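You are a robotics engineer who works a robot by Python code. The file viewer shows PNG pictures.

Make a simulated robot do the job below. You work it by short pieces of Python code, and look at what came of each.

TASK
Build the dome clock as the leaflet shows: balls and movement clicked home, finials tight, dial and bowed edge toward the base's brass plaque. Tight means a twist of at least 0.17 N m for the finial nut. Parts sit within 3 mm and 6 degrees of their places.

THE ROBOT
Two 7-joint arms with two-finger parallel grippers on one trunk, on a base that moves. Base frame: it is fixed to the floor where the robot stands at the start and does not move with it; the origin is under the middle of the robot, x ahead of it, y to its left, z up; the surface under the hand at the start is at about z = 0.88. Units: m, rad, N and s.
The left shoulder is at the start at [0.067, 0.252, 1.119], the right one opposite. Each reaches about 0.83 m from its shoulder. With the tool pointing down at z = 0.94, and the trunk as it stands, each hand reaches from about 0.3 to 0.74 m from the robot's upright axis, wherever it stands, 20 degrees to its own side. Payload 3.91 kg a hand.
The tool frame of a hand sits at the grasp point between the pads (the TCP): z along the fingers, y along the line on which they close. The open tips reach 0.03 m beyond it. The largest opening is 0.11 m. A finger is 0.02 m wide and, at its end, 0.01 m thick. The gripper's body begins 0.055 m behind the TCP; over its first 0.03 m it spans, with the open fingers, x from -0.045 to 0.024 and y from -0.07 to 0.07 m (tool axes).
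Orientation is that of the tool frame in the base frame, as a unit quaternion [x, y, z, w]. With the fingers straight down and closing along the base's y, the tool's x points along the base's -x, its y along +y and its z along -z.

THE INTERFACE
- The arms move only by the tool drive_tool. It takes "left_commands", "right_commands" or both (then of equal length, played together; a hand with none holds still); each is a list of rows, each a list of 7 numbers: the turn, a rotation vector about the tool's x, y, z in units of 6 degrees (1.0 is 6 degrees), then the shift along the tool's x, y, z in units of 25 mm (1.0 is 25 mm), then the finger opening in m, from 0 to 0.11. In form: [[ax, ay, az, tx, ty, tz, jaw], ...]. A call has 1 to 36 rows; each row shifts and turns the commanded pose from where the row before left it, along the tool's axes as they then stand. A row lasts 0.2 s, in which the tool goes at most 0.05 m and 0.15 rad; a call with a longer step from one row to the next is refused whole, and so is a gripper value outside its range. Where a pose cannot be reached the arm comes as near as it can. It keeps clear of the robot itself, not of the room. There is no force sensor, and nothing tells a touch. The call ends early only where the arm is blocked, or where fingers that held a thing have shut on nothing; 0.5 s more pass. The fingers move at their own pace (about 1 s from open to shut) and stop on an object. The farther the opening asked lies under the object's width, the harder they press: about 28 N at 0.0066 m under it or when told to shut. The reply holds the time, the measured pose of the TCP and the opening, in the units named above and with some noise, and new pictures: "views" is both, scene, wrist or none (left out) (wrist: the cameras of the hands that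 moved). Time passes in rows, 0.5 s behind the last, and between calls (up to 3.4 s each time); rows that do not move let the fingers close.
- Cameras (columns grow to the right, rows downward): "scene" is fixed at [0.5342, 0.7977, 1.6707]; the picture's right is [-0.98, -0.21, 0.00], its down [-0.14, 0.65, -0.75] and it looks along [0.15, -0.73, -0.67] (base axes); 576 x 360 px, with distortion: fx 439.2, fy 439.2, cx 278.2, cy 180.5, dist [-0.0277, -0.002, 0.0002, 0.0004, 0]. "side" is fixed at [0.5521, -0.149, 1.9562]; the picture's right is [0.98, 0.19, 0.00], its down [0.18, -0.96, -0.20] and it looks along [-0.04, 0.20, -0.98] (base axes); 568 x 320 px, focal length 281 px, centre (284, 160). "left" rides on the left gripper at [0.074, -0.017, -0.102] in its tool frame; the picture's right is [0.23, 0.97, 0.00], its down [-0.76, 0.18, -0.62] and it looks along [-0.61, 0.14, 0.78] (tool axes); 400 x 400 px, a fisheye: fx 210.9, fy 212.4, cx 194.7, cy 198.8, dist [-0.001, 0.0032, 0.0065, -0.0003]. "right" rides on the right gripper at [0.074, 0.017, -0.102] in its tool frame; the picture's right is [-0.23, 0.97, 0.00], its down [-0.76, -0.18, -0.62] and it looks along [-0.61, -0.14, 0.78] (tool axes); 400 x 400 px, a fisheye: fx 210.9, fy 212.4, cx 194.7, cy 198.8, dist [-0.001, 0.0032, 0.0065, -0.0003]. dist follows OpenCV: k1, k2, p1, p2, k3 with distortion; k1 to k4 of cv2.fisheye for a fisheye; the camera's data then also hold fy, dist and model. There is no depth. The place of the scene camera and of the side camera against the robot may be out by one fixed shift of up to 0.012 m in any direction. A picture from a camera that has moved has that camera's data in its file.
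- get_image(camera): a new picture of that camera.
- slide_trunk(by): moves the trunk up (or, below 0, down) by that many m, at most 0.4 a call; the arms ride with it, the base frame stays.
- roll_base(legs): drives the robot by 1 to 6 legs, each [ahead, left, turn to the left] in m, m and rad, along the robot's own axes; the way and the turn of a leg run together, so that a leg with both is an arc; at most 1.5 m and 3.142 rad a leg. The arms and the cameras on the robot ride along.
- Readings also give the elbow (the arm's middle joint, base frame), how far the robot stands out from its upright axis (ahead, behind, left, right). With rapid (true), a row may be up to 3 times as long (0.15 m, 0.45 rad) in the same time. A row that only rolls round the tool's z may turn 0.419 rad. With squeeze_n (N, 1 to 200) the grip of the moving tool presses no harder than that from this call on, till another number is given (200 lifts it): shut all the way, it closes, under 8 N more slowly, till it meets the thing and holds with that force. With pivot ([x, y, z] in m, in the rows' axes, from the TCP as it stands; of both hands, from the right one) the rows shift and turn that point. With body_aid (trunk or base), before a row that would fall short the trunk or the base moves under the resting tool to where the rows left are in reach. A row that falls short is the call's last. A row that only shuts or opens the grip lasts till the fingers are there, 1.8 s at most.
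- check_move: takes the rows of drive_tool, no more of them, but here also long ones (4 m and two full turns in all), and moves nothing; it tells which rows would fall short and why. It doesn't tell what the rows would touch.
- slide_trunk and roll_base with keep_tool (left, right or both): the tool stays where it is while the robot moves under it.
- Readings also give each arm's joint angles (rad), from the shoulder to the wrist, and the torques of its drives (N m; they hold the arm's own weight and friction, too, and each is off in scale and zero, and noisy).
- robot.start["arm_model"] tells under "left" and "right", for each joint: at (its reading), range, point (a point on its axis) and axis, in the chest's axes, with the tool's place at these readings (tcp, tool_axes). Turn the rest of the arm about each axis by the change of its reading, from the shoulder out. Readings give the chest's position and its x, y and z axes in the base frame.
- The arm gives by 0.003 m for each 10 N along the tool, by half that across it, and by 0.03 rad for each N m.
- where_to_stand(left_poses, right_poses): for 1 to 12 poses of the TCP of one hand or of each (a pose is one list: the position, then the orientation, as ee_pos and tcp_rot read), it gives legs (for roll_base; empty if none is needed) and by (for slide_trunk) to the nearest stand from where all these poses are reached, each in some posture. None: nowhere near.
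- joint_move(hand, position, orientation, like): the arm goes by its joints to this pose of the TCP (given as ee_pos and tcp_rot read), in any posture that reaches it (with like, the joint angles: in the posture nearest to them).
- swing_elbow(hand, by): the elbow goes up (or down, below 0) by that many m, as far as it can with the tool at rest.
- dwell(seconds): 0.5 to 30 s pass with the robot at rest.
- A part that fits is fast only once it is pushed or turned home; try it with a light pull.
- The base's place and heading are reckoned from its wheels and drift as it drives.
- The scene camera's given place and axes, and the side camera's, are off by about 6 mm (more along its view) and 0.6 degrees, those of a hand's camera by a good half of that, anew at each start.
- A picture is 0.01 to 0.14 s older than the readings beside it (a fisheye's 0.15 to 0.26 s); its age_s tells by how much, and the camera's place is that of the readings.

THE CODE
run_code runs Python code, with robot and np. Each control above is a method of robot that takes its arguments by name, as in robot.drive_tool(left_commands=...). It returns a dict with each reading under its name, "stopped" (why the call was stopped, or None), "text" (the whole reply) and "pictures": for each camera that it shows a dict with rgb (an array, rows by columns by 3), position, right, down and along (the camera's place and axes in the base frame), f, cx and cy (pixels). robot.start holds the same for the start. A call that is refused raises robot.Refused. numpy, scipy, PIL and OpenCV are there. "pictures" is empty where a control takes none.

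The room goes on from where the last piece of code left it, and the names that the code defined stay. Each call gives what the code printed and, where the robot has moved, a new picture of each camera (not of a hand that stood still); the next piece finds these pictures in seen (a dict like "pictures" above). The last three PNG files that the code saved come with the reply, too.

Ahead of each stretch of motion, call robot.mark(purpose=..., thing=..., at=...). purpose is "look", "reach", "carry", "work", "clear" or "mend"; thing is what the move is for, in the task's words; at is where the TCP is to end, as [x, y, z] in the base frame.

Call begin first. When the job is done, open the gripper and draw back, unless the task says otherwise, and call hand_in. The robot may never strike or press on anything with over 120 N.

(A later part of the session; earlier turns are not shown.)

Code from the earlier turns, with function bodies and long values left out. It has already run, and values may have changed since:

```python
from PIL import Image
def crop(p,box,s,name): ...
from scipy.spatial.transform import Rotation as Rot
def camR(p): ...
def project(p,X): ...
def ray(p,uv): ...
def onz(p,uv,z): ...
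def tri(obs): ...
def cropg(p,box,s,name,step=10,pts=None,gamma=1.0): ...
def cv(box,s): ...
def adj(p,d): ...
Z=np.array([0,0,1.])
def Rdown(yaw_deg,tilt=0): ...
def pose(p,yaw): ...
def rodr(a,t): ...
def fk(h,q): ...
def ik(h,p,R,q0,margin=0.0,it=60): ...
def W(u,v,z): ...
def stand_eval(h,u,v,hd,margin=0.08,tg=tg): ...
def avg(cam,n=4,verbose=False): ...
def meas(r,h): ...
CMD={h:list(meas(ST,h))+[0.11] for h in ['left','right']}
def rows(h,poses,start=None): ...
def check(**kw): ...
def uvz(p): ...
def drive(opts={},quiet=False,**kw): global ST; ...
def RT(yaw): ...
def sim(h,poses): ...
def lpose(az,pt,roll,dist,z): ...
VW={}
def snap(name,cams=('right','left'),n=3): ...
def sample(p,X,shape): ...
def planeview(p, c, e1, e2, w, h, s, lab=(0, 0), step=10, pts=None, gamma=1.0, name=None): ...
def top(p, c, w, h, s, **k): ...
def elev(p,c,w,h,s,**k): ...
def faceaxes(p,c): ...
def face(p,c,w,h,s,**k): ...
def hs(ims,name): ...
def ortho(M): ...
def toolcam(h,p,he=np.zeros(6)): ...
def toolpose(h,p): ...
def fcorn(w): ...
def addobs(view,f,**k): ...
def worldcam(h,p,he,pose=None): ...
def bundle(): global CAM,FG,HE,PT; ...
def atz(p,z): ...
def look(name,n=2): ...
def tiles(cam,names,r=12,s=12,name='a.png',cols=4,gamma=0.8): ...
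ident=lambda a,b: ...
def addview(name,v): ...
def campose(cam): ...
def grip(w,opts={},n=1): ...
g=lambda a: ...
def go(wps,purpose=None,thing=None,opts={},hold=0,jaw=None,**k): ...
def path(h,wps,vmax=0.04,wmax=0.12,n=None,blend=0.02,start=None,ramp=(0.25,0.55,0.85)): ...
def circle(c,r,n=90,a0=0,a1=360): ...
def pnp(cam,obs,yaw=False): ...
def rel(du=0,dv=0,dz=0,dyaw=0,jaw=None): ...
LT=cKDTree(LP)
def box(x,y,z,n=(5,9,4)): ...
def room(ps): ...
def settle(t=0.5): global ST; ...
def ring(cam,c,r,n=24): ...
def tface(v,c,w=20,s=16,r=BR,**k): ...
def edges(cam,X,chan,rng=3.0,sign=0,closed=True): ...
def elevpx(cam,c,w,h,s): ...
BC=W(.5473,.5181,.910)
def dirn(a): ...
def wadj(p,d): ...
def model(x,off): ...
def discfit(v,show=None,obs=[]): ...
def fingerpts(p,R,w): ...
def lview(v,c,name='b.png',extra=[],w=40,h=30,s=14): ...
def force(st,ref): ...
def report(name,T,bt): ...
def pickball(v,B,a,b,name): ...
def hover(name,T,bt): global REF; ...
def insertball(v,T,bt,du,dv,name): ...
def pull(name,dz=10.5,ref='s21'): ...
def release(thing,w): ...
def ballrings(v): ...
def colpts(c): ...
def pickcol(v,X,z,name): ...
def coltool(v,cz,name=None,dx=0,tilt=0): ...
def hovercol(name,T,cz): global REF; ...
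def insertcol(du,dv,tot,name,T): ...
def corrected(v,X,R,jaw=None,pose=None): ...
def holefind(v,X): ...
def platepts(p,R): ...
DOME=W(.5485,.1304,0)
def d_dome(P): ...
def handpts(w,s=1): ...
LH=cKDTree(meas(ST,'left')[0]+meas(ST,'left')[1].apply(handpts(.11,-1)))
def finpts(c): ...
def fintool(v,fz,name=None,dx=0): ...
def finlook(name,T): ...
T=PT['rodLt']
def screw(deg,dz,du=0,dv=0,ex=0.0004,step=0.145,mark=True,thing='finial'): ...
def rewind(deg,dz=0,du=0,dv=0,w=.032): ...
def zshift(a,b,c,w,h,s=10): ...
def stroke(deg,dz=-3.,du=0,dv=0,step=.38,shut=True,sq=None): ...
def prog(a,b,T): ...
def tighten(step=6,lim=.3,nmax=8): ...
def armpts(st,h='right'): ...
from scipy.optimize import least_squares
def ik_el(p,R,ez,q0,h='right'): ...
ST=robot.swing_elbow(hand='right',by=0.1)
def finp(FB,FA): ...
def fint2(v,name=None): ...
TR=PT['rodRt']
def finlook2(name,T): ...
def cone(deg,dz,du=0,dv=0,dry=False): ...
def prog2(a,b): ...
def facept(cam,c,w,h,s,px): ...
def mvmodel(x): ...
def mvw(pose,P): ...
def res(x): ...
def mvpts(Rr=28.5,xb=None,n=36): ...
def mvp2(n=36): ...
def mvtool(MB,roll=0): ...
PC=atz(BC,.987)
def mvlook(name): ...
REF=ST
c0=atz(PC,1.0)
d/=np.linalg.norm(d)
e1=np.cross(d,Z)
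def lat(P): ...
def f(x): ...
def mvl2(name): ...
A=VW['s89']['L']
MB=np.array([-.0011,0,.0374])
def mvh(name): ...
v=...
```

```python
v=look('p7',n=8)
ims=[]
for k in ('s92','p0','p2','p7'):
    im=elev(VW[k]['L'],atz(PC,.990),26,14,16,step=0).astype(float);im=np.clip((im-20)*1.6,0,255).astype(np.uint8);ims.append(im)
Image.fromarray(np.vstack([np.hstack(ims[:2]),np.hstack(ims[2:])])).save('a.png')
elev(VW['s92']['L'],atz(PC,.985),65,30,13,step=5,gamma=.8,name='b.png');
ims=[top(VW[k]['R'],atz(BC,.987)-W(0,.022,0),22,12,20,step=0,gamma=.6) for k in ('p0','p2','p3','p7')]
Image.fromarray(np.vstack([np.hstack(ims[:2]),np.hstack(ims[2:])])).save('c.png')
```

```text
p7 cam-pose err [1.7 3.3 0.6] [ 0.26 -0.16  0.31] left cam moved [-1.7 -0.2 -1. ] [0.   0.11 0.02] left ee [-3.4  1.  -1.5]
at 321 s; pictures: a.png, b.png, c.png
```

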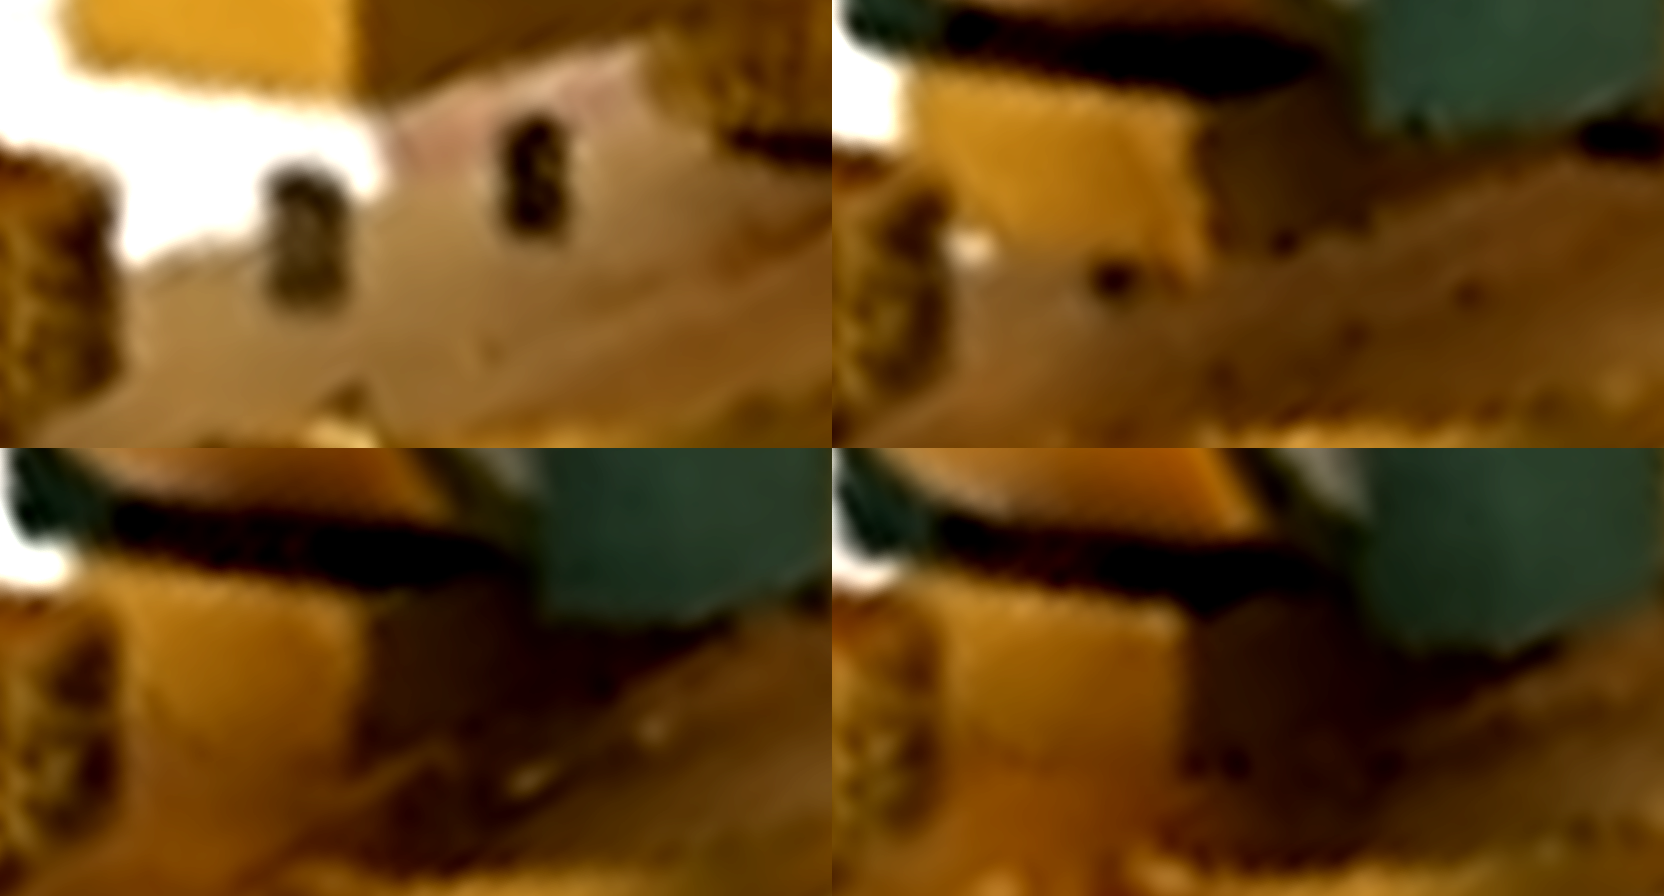

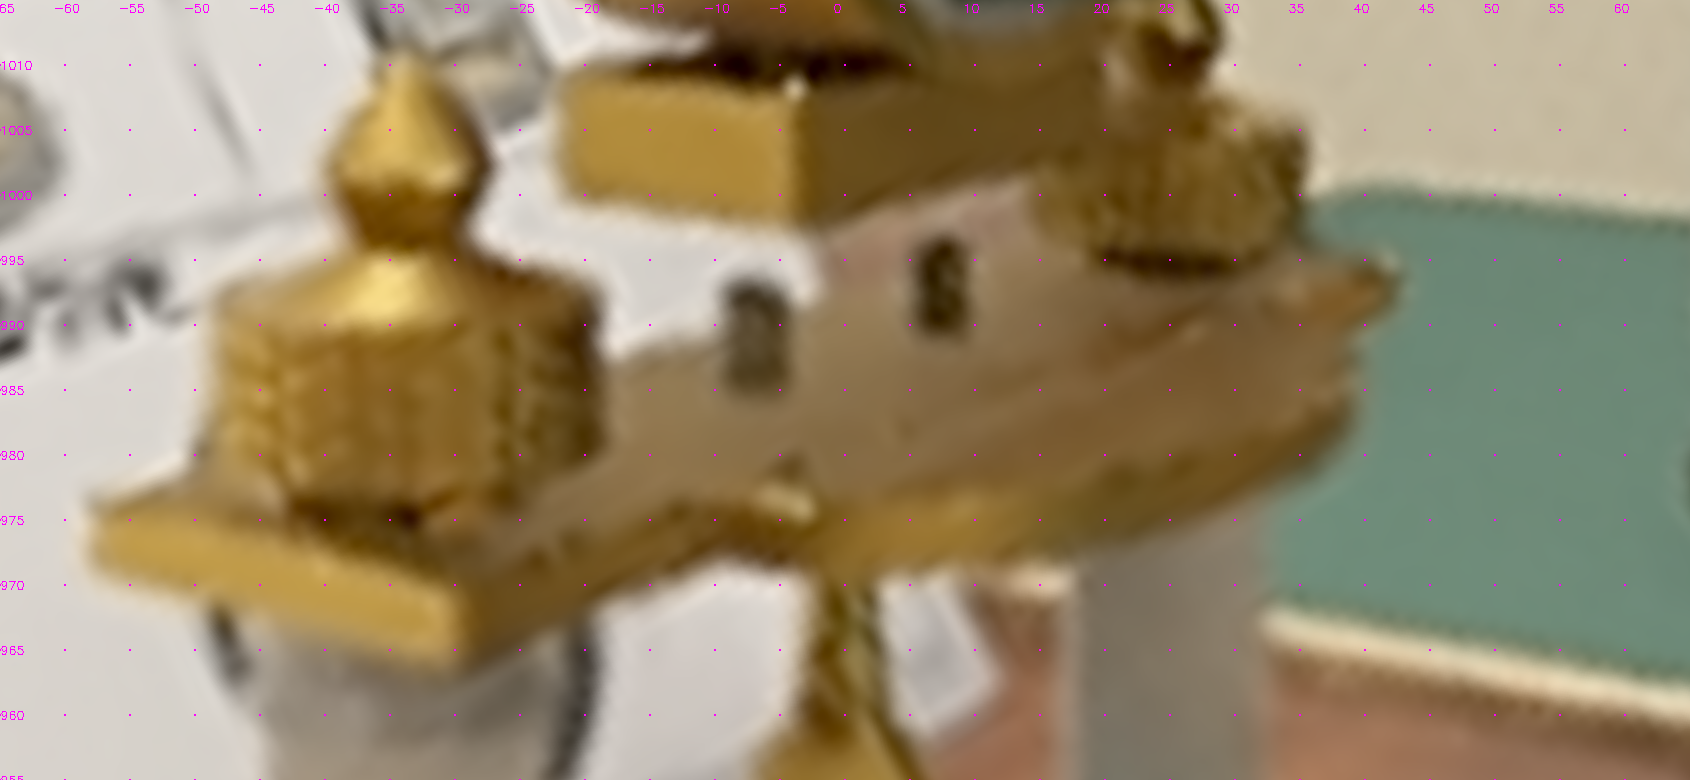

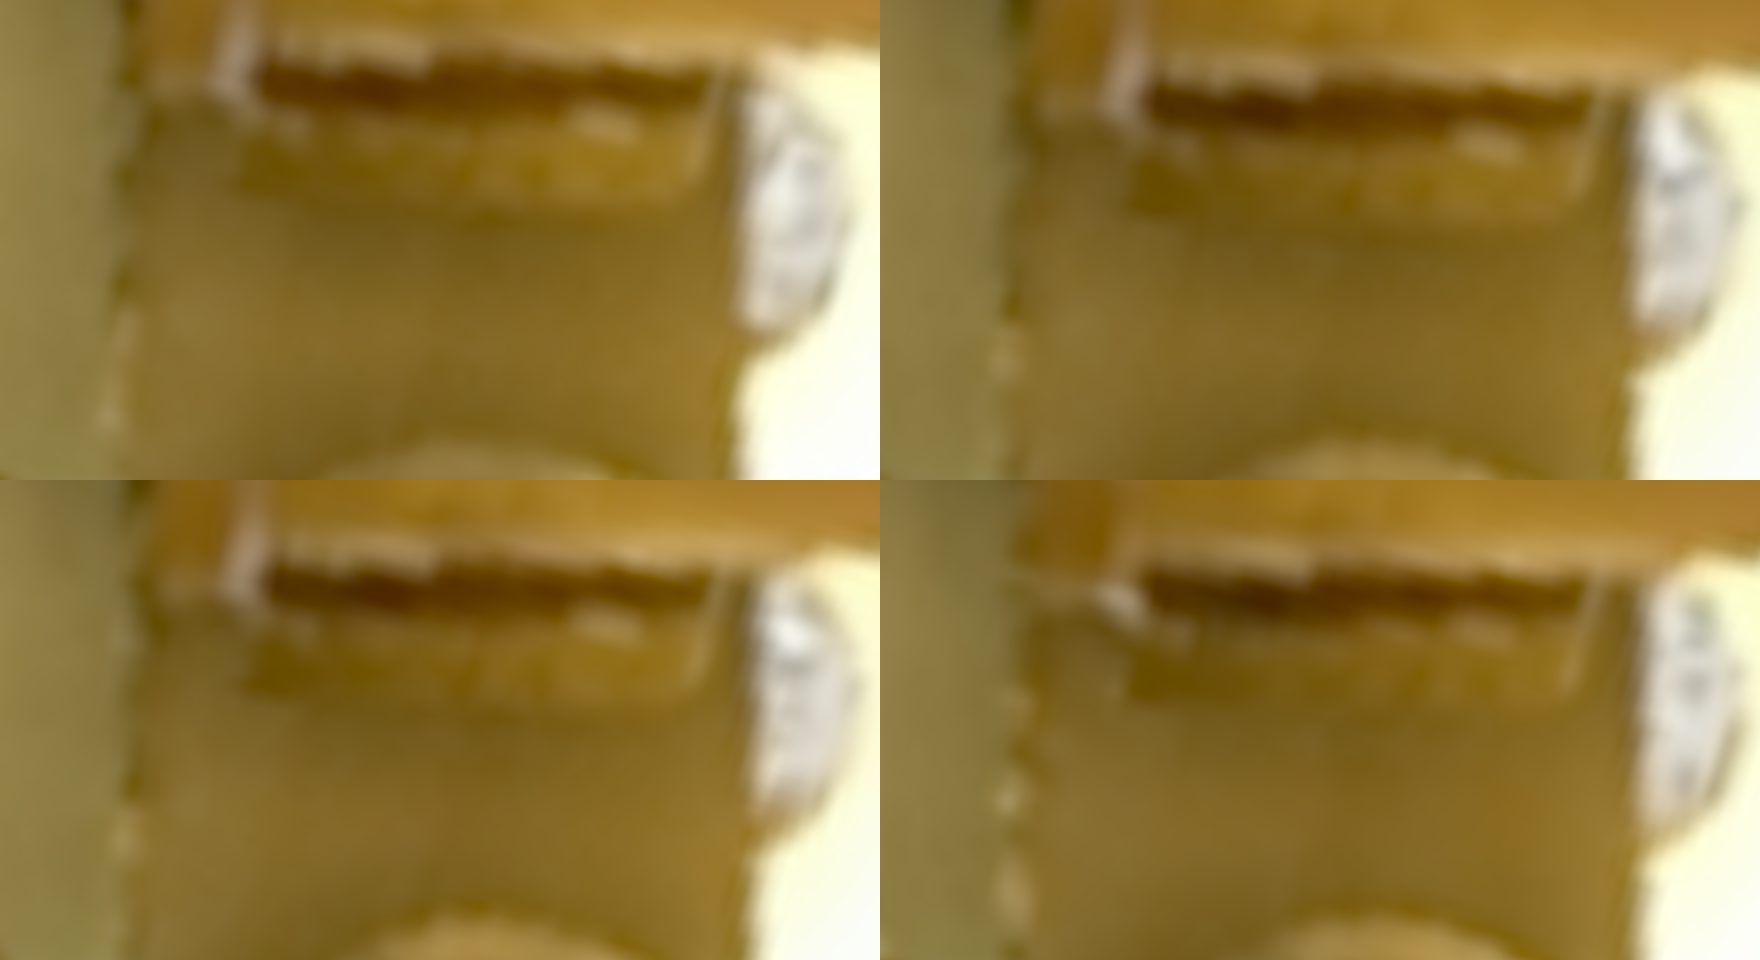

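```python
L=VW['s92']['L']
def app(P):
    D=np.atleast_2d(P)-L['position'];t=((c0-L['position'])@d)/(D@d);Q=L['position']+D*t[:,None];return np.c_[(Q-c0)@e1*1e3,Q[:,2]*1e3]
def f(x):
    a,b,s,z,yaw=x;Rz=Rot.from_euler('z',yaw,degrees=True)
    P=[atz(c0,z*1e-3)+e1*s*1e-3+Rz.apply(W(i*a,j*b,0))*1e-3 for i,j in((1,1),(-1,1),(-1,-1),(1,-1))];A=app(P)
    be=np.interp(-15,[A[0,0],A[3,0]],[A[0,1],A[3,1]])
    return np.r_[(A[:3]-[(-58,976.3),(-29.3,969.3),(42.3,994.8)]).ravel(),be-988.2]
r=least_squares(f,[15,62,0,987,0]);print('plate',np.round(r.x,2),np.round(r.fun,2))
def f(x):
    a,b,s,z,h=x
    A=app([atz(c0,(z+k*h)*1e-3)+e1*s*1e-3+W(i*a,j*b,0)*1e-3 for i,j,k in((1,1,0),(-1,1,0),(-1,1,1),(1,1,1))])
    return np.r_[(A-[(-21.8,999.5),(-3.3,997.4),(-3.3,1008.2),(-21.8,1009.7)]).ravel(),b-21]
r=least_squares(f,[11,21,0,1000,9]);print('foot',np.round(r.x,2),np.round(r.fun,2))
B=dict(VW['s92']['L']);B['position']=B['position']-Z*.0135
print(zshift(VW['p7']['L'],B,atz(PC,1.032)-e1*.012,15,20),zshift(VW['p7']['L'],VW['s92']['L'],atz(PC,.972),22,8))
```

```text
plate [ 16.21  61.23   0.23 986.93  -0.45] [-0.02 -0.18  0.01  0.16  0.02 -0.07  0.06]
foot [  10.92   21.      0.2  1001.56    9.77] [ 0.02  0.17 -0.02 -0.16 -0.02 -0.17  0.02  0.18  0.  ]
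[0.2  0.47] [ 0.55 -0.86]
at 321 s; pictures: none, as the robot has not moved
```

```python
go([rel(0,.2,4.0)],'work','movement',n=2,ramp=(1,));v=mvh('q0')
for i in (1,2):
    if v['Fz']<-1.8: break
    drive(right=[rel(0,0,min(1.5,(v['Fz']+2.6)/2.2))],quiet=True);v=mvh('q%d'%i)
```

```text
right t 322.0 stop None uvz [0.5482 0.5171 1.0235] err mm [ 1.   0.9 -3.6] deg [ 0.41 -0.02  0.3 ] jaw 0.0299 
  q [2.0, 0.002, -1.902, 1.239, 1.857, -1.316, -0.054] tau [22.27, 2.54, 7.2, -1.62, -0.21, -0.4, 0.07] elbow [0.4981 0.2177 1.281 ] chest [0.1931, 0.2687, 1.2352]
q0 cmd 1027.1 rel to stop [0.03 0.  ] cam [ 0.04 -0.01] kin [ 1.3  1.4 -0.8] F [-0.4  2.4  1.2] [-1.6  2.6  1.6]
q1 cmd 1028.6 rel to stop [ 0.11 -0.02] cam [0.19 0.13] kin [ 1.3  1.4 -0.8] F [-1.4  3.4 -3.6] [-1.6  3.3 -2.8]
at 323 s; pictures: scene, side
```

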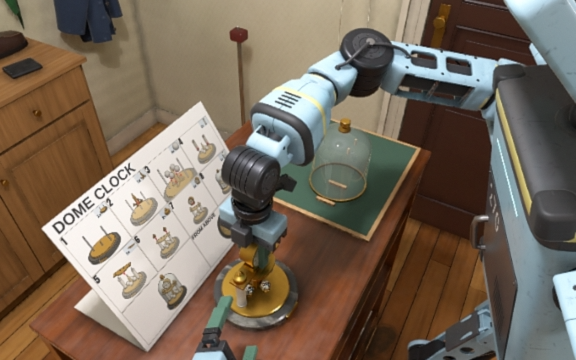

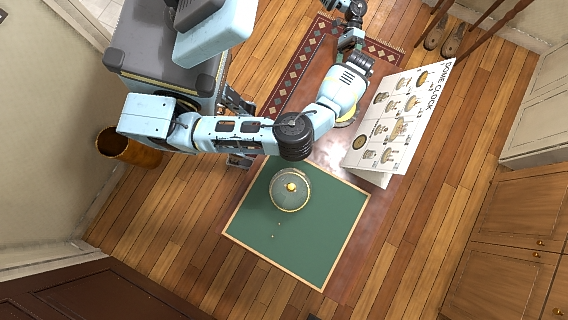

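```python
p0,R0,_=CMD['right'];RD=RT(90);GD=atz(DOME,1.094)
wps=[(atz(p0,1.115),R0,.046),(W(.548,.30,1.165),RD,.046),(GD+Z*.05,RD,.046)]
ps=path('right',wps,start=[p0,R0,.046],blend=.012);print(len(ps));room(ps)
cw=[(GD,RD,.046),(GD+Z*.05,RD,.046),(W(.548,.25,1.26),RD,.046),(W(.548,.36,1.285),RD,.046),(atz(BC,1.285),RD,.046),(atz(BC,1.12),RD,.046)]
ps2=ps[1::2]+[ps[-1]]+path('right',cw,start=ps[-1],vmax=.048,blend=.012);print(len(ps2));check(right=ps2)
for (q,e,pts),pp in list(zip(sim('right',ps2),ps2))[::2]: print(np.round(uvz(pp[0]),3),np.round(q,2),round(e,4),np.round(uvz(pts[3]),2))
```

```text
15
room: hand-dome, arm-dome, hand-leaflet, arm-leaflet, lefthand, -ik, q7 margin [ 0.0323  0.1573  0.1258  0.2005  0.0821 -0.0002  2.6765]
every row is in reach
26
every row is in reach
[0.547 0.516 1.06 ] [ 2.06  0.01 -1.87  1.25  1.89 -1.38 -0.05] 0.0 [0.5  0.22 1.3 ]
[0.548 0.424 1.136] [ 2.22  0.3  -1.82  1.57  1.95 -1.46 -0.02] 0.0002 [0.51 0.12 1.35]
[0.548 0.272 1.161] [ 2.33  0.75 -1.84  1.93  1.95 -1.53 -0.11] 0.0002 [ 0.49 -0.03  1.35]
[0.548 0.14  1.145] [ 2.39  1.15 -1.89  2.11  1.87 -1.63 -0.3 ] 0.0001 [ 0.43 -0.14  1.31]
[0.548 0.13  1.133] [ 2.37  1.18 -1.91  2.13  1.83 -1.61 -0.32] 0.0 [ 0.42 -0.15  1.3 ]
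[0.548 0.13  1.12 ] [ 2.35  1.19 -1.92  2.14  1.81 -1.59 -0.32] 0.0002 [ 0.42 -0.15  1.3 ]
[0.548 0.179 1.191] [ 2.43  1.01 -1.84  2.02  1.97 -1.66 -0.25] 0.0 [ 0.45 -0.11  1.34]
[0.548 0.245 1.254] [ 2.48  0.77 -1.77  1.83  2.09 -1.71 -0.19] 0.0 [ 0.46 -0.05  1.39]
[0.548 0.333 1.279] [ 2.47  0.51 -1.74  1.6   2.14 -1.71 -0.16] 0.0 [0.48 0.04 1.41]
[0.548 0.424 1.285] [ 2.43  0.23 -1.73  1.31  2.15 -1.71 -0.16] 0.0001 [0.47 0.13 1.42]
[0.547 0.512 1.281] [ 2.38 -0.07 -1.74  0.91  2.14 -1.75 -0.25] 0.0002 [0.45 0.23 1.4 ]
[0.547 0.518 1.196] [ 2.27 -0.02 -1.8   1.1   2.08 -1.58 -0.16] 0.0001 [0.47 0.22 1.37]
[0.547 0.518 1.131] [ 2.19 -0.   -1.85  1.2   2.02 -1.46 -0.11] 0.0 [0.49 0.22 1.34]
at 323 s; pictures: scene, side
```

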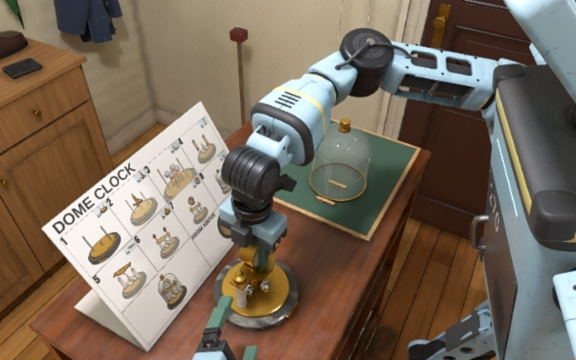

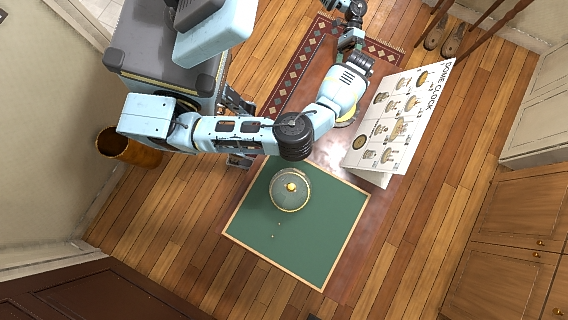

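```python
robot.mark(purpose='clear',thing='movement',at=[round(float(x),4) for x in p0])
a=rel(0,.5,-1.5,jaw=.046);drive(right=[a,a])
go(wps,'reach','dome',blend=.012);settle()
v=look('s100',n=4)
A=VW['s97']['L'];print('movement vs stop',zshift(A,v['L'],atz(PC,1.03)-e1*.012,12,20)-zshift(A,v['L'],atz(PC,.972),22,8))
elev(v['L'],atz(BC,.975),90,90,6.5,step=10,gamma=.8,name='a.png')
def domepts(c,z0=.888): return np.r_[circle(atz(c,z0),.0745,48),circle(atz(c,z0+.195),.011,16)]
hs([top(v['R'],atz(DOME,1.083),30,30,12,step=5,pts=domepts(DOME),gamma=.7),top(v['R'],atz(DOME,.89),90,90,4,step=20,pts=domepts(DOME),gamma=.7)],'b.png')
```

```text
right t 324.1 stop None uvz [0.5485 0.517  1.0234] err mm [ 1.3  0.3 -3.7] deg [ 0.12 -0.23  0.37] jaw 0.046 
  q [1.998, -0.003, -1.904, 1.234, 1.854, -1.323, -0.054] tau [22.65, 1.25, 7.19, -1.69, 0.02, -0.02, 0.04] elbow [0.4977 0.2165 1.2816] chest [0.1962, 0.2676, 1.2349]
right t 327.4 stop None uvz [0.5502 0.1317 1.1404] err mm [ 1.7  1.3 -3.6] deg [ 0.19 -0.13  0.36] jaw 0.046 
  q [2.382, 1.169, -1.911, 2.103, 1.848, -1.618, -0.34] tau [13.45, -4.88, 7.8, -1.05, -0.1, 0.02, 0.05] elbow [ 0.4228 -0.1485  1.311 ] chest [0.1934, 0.268, 1.2372]
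settled err mm [ 1.7  1.4 -3.8] jaw 0.046 tau [13.36, -5.87, 8.0, -1.63, 0.0, 0.03, 0.09]
s100 cam-pose err [ 2.8  2.6 -4.5] [0.11 0.01 0.32] left cam moved [-0.9 -0.8  0.6] [ 0.06 -0.04 -0.  ] left ee [-1.1  1.3 -1.1]
movement vs stop [ 2.89 10.88]
at 328 s; pictures: scene, right, side, a.png, b.png
```

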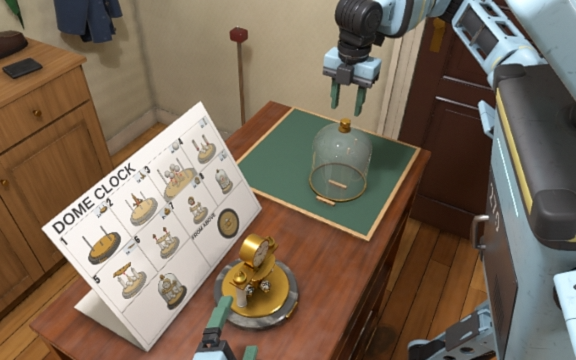

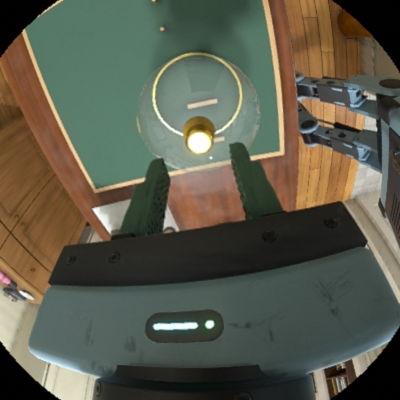

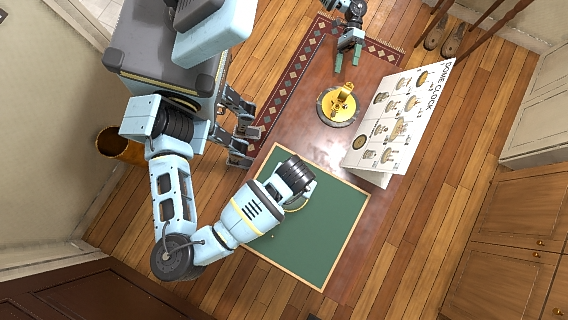

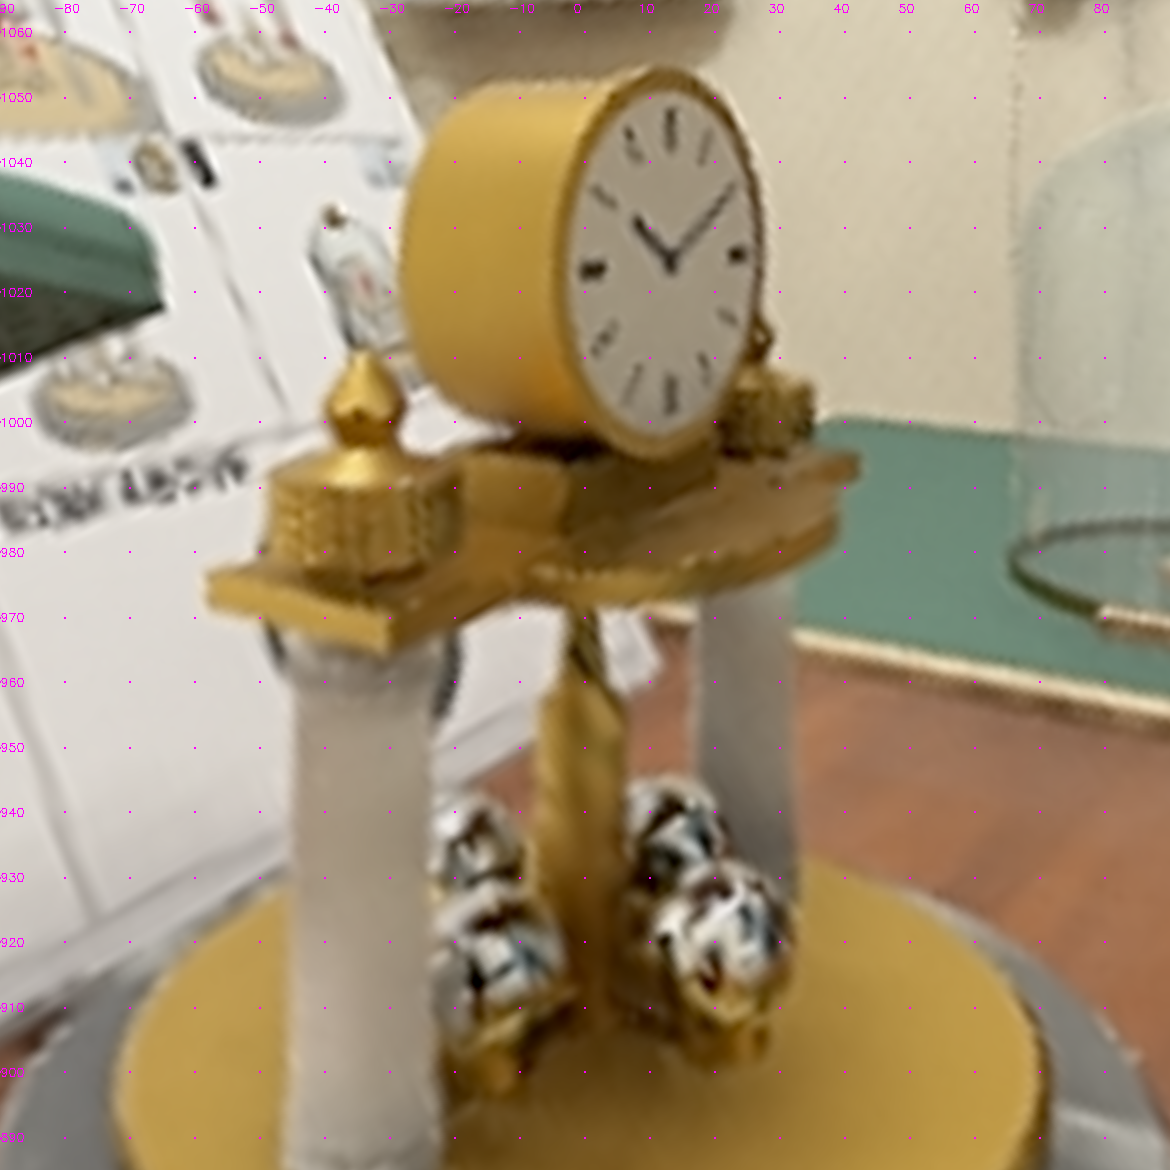

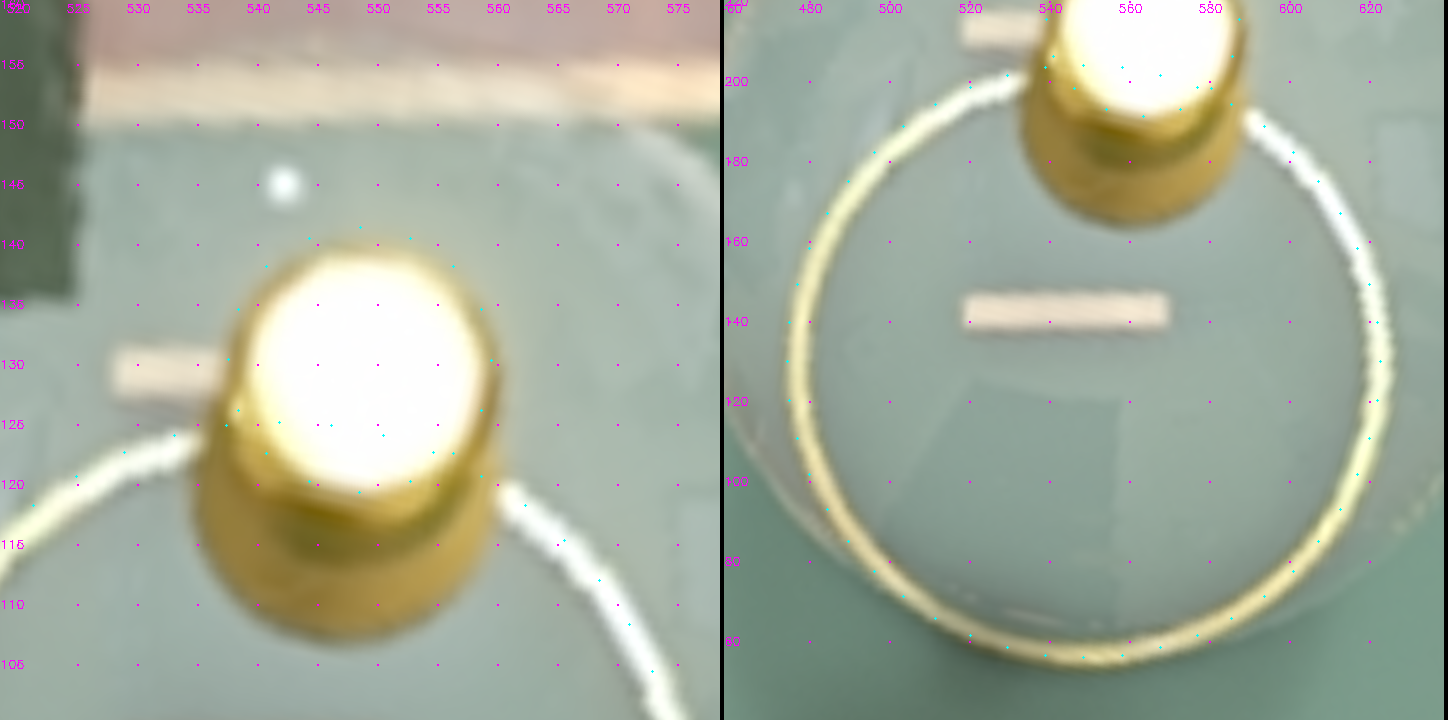

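```python
A=VW['q1']['L'];print('foot vs stop',zshift(A,v['L'],atz(PC,.997)-e1*.007,7,7)-zshift(A,v['L'],atz(PC,.972),22,8),zshift(A,v['L'],atz(PC,1.023)-e1*.000,5,16)-zshift(A,v['L'],atz(PC,.972),22,8))
DOME=W(.5492,.1294,0);GD=atz(DOME,1.096)
go([corrected(v,GD,RD,.038)],'reach','dome',vmax=.02);settle();REF=ST
v=look('s101',n=3);print(uvz(v['pose'][0])*1e3)
hs([top(v['R'],atz(DOME,1.083),30,30,12,step=5,pts=domepts(DOME),gamma=.7),top(v['R'],atz(DOME,.89),90,90,4,step=20,pts=domepts(DOME),gamma=.7)],'b.png')
```

```text
foot vs stop [ 2.28 -0.7 ] [-0.07  0.07]
right t 329.3 stop None uvz [0.5501 0.1285 1.0977] err mm [ 3.1  1.1 -2.4] deg [ 0.3  -0.24  0.66] jaw 0.0389 
  q [2.295, 1.197, -1.943, 2.143, 1.752, -1.541, -0.332] tau [13.04, -4.58, 7.43, -1.42, -0.15, 0.11, -0.04] elbow [ 0.4216 -0.1549  1.2902] chest [0.1935, 0.268, 1.2372]
settled err mm [ 3.4  1.1 -2.5] jaw 0.0389 tau [13.56, -5.11, 7.59, -0.84, -0.01, 0.04, 0.01]
s101 cam-pose err [ 1.7  3.5 -4.8] [ 0.13 -0.23  0.56] left cam moved [-0.9 -0.7  0.5] [ 0.06 -0.03  0.  ] left ee [-1.1  1.4 -1.2]
[ 549.5298  129.7096 1096.48  ]
at 330 s; pictures: scene, right, side, b.png
```

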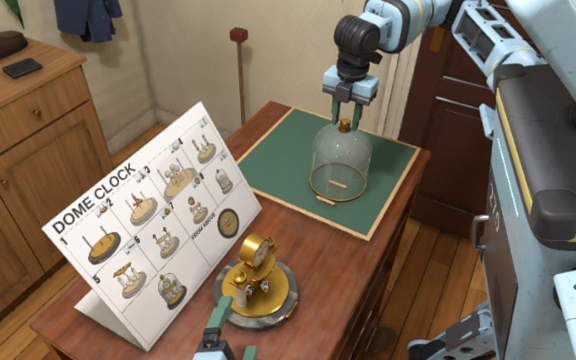

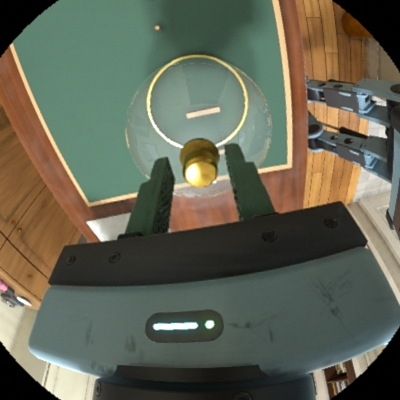

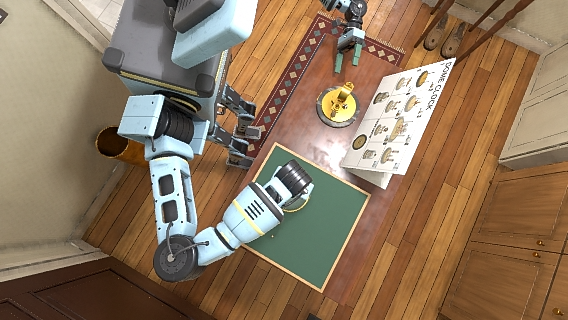

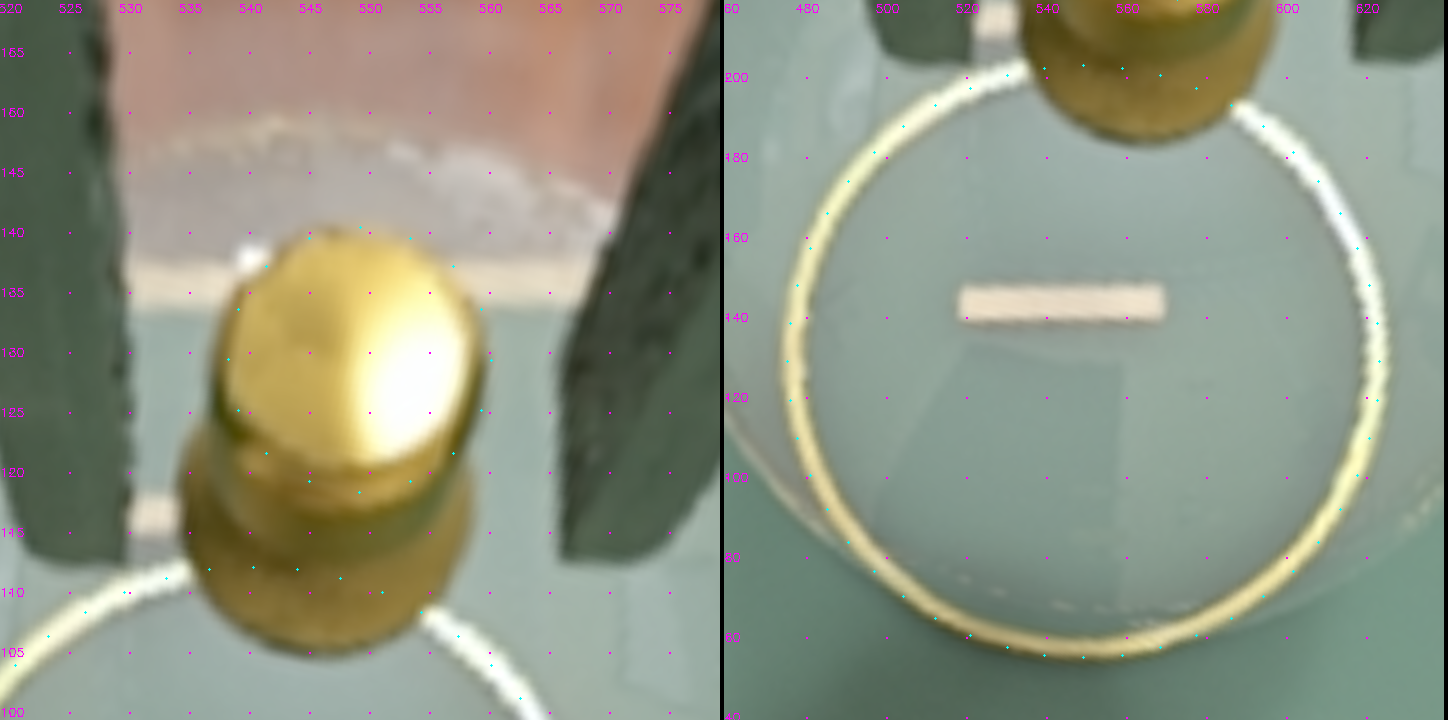

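```python
a=rel(-1,.5,0);drive(right=[a,(a[0],a[1],0.)]);print(force(ST,REF))
def ringfit(cam,c,n,R=.0728,name=None):
    # fit the bright rim ring: returns centre (cam frame of cam) with the normal n fixed
    n=n/np.linalg.norm(n);a=np.cross(n,[0,1.,0]);a/=np.linalg.norm(a);b=np.cross(n,a);P=[]
    rr=np.arange(-.007,.0071,.00025)
    for t in np.radians(np.arange(0,360,3)):
        e=np.cos(t)*a+np.sin(t)*b;X=c+(R+rr)[:,None]*e;s=sample(cam,X[None],(1,len(rr)))[0].astype(float);y=s[:,0]
        y=y-np.linspace(y[:6].mean(),y[-6:].mean(),len(y))
        if y.max()>35 and abs(s[:6,0].mean()-s[-6:,0].mean())<35:
            w=np.clip(y-.5*y.max(),0,None);P.append(c+(R+(w*rr).sum()/w.sum())*e)
    P=np.array(P)-c;xy=np.c_[P@a,P@b]*1e3
    r=least_squares(lambda x:np.hypot(*(xy-x[:2]).T)-x[2],[0,0,R*1e3],loss='soft_l1',f_scale=.3)
    return c+(r.x[0]*a+r.x[1]*b)*1e-3,r.x[2],len(P),np.median(abs(r.fun))
for k in ('s100','s101'):
    o=ringfit(VW[k]['R'],atz(DOME,.892),Z);print(k,uvz(o[0])*1e3,o[1:])
v=look('s102');p,R=v['pose'];o=ringfit(v['R'],atz(DOME,.892),Z);DB=R.inv().apply(o[0]-p);print('ring in tool',DB*1e3,o[1:])
go([rel(0,0,45)],'carry','dome',vmax=.015);settle();print(force(ST,REF))
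v=look('s103');o=ringfit(v['T'],DB,np.array([0,0,1.]));print('ring in tool',o[0]*1e3,o[1:])
```

```text
right t 330.5 stop None uvz [0.5481 0.1286 1.0962] err mm [ 2.1  0.6 -3.9] deg [ 0.28 -0.08  0.18] jaw 0.023 
  q [2.293, 1.197, -1.943, 2.145, 1.754, -1.541, -0.321] tau [12.97, -4.81, 7.95, -0.66, -0.34, 0.02, 0.0] elbow [ 0.4275 -0.1524  1.2908] chest [0.1935, 0.2681, 1.2372]
[-1.3  0.5  0.4]
s100 [549.6154 129.0885 892.    ] (np.float64(72.28144813396646), 105, np.float64(0.12352115178100576))
s101 [549.3023 129.9239 892.    ] (np.float64(72.47872094218319), 104, np.float64(0.1417896436778463))
s102 cam-pose err [ 2.   1.9 -4.6] [ 0.16 -0.16  0.21] left cam moved [-0.9 -0.7  0.6] [ 0.05 -0.03  0.  ] left ee [-1.1  1.4 -1.2]
ring in tool [  0.5995  -0.5701 203.8832] (np.float64(72.39821915953117), 102, np.float64(0.12019887061261159))
right t 332.0 stop None uvz [0.5496 0.1291 1.1425] err mm [ 3.6  1.1 -2.6] deg [ 0.28 -0.08  0.18] jaw 0.0228 
  q [2.386, 1.178, -1.909, 2.112, 1.848, -1.625, -0.332] tau [14.87, -6.15, 8.69, -2.23, 0.06, -0.02, 0.01] elbow [ 0.4199 -0.1523  1.3077] chest [0.1934, 0.268, 1.2373]
settled err mm [ 3.6  1.1 -2.5] jaw 0.0228 tau [14.05, -5.53, 8.97, -1.07, -0.02, 0.05, -0.03]
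[-0.  -0.1 -3.6]
s103 cam-pose err [ 2.2  2.3 -2.8] [ 0.23 -0.21  0.17] left cam moved [-0.7 -0.8  0.5] [ 0.06 -0.03 -0.  ] left ee [-0.9  1.2 -1.2]
ring in tool [  0.6023  -0.613  203.8832] (np.float64(72.39151857569985), 100, np.float64(0.11844088165305777))
at 333 s; pictures: scene, right, side
```

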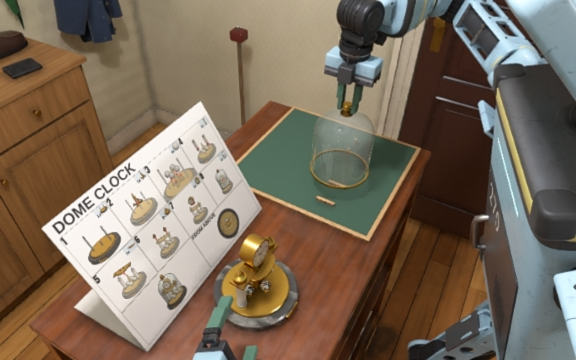

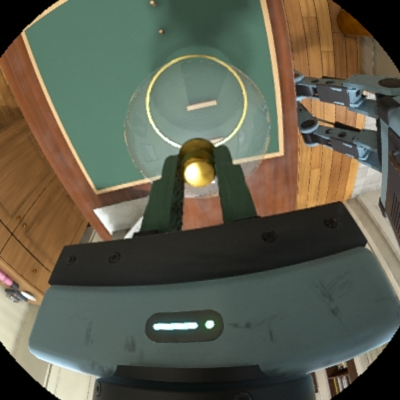

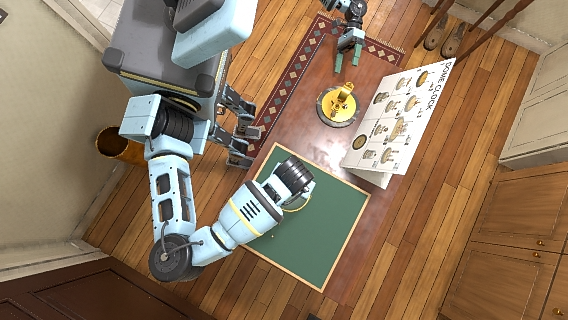

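```python
p0,R0,_=CMD['right'];B0=atz(BC,0)-W(.001,.0015,0)
cw=[(W(.548,.17,1.22),RD,0.),(W(.548,.31,1.292),RD,0.),(atz(B0,1.292),RD,0.),(atz(B0,1.24),RD,0.)]
ps=path('right',cw,vmax=.024,blend=.012,ramp=(.2,.45,.7,.9));print(len(ps));room(ps)
rim=circle(np.array([0,0,.208]),.075,72);obst=np.r_[mvw([547.3,518.1,987,0],mvp2()),[atz(T,1.017),atz(TR,1.017)]]
from scipy.spatial import cKDTree
K_=cKDTree(obst);pd=path('right',cw,n=150,blend=.012,vmax=.024)
print('rim-clock',min(K_.query(p+R.apply(rim))[0].min() for p,R,j in pd),'rim-leaflet',min(LT.query(p+R.apply(rim))[0].min() for p,R,j in pd),'rim-left hand',min(LH.query(atz(B0,z)+RD.apply(rim))[0].min() for z in np.arange(1.11,1.3,.01)))
go(cw,'carry','dome',vmax=.024,blend=.012,ramp=(.2,.45,.7,.9));settle();REF=ST
def dlook(name):
    global DB
    v=look(name,n=3);o=ringfit(v['T'],DB,np.array([0,0,1.]));print('ring in tool',o[0]*1e3,o[1:])
    p,R=v['pose'];c=p+R.apply(DB);print('ring-disc kin',np.round(uvz(c-BC)*1e3,1),'F',force(ST,REF))
    top(v['R'],BC,100,100,5,step=20,gamma=.8,pts=np.r_[circle(BC,.0682,48),circle(c,.0724,48)],name='a.png')
    elev(v['L'],atz(BC,.98),105,105,5.5,step=10,gamma=.8,pts=np.r_[circle(BC,.0682,48),circle(c,.0748,48)],name='b.png');return v
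v=dlook('s104')
```

```text
25
room: hand-dome, arm-dome, hand-leaflet, arm-leaflet, lefthand, -ik, q7 margin [ 0.0352  0.1878  0.2377  0.3161  0.197  -0.0002  2.6798]
every row is in reach
rim-clock 0.02957655194200908 rim-leaflet 0.10408117782418866 rim-left hand 0.03330192436204367
right t 337.9 stop None uvz [0.547  0.5175 1.2362] err mm [ 0.7  0.9 -3.8] deg [0.07 0.09 0.36] jaw 0.0228 
  q [2.325, -0.049, -1.773, 1.014, 2.112, -1.655, -0.211] tau [22.36, 4.83, 7.14, -3.48, -0.02, 0.0, 0.02] elbow [0.4613 0.2239 1.3831] chest [0.1949, 0.2688, 1.2355]
settled err mm [ 0.6  0.7 -3.6] jaw 0.0228 tau [22.74, 4.53, 7.19, -3.48, -0.02, 0.05, -0.03]
s104 cam-pose err [-0.8  0.8 -2.2] [0.12 0.03 0.39] left cam moved [-0.7 -0.6  0.4] [ 0.05 -0.02  0.  ] left ee [-0.9  1.5 -1.3]
ring in tool [  0.8459  -0.7014 203.8832] (np.float64(72.44489421020671), 74, np.float64(0.1212065716131363))
ring-disc kin [ -0.8  -1.  123.2] F [0. 0. 0.]
at 338 s; pictures: scene, right, side, a.png, b.png
```

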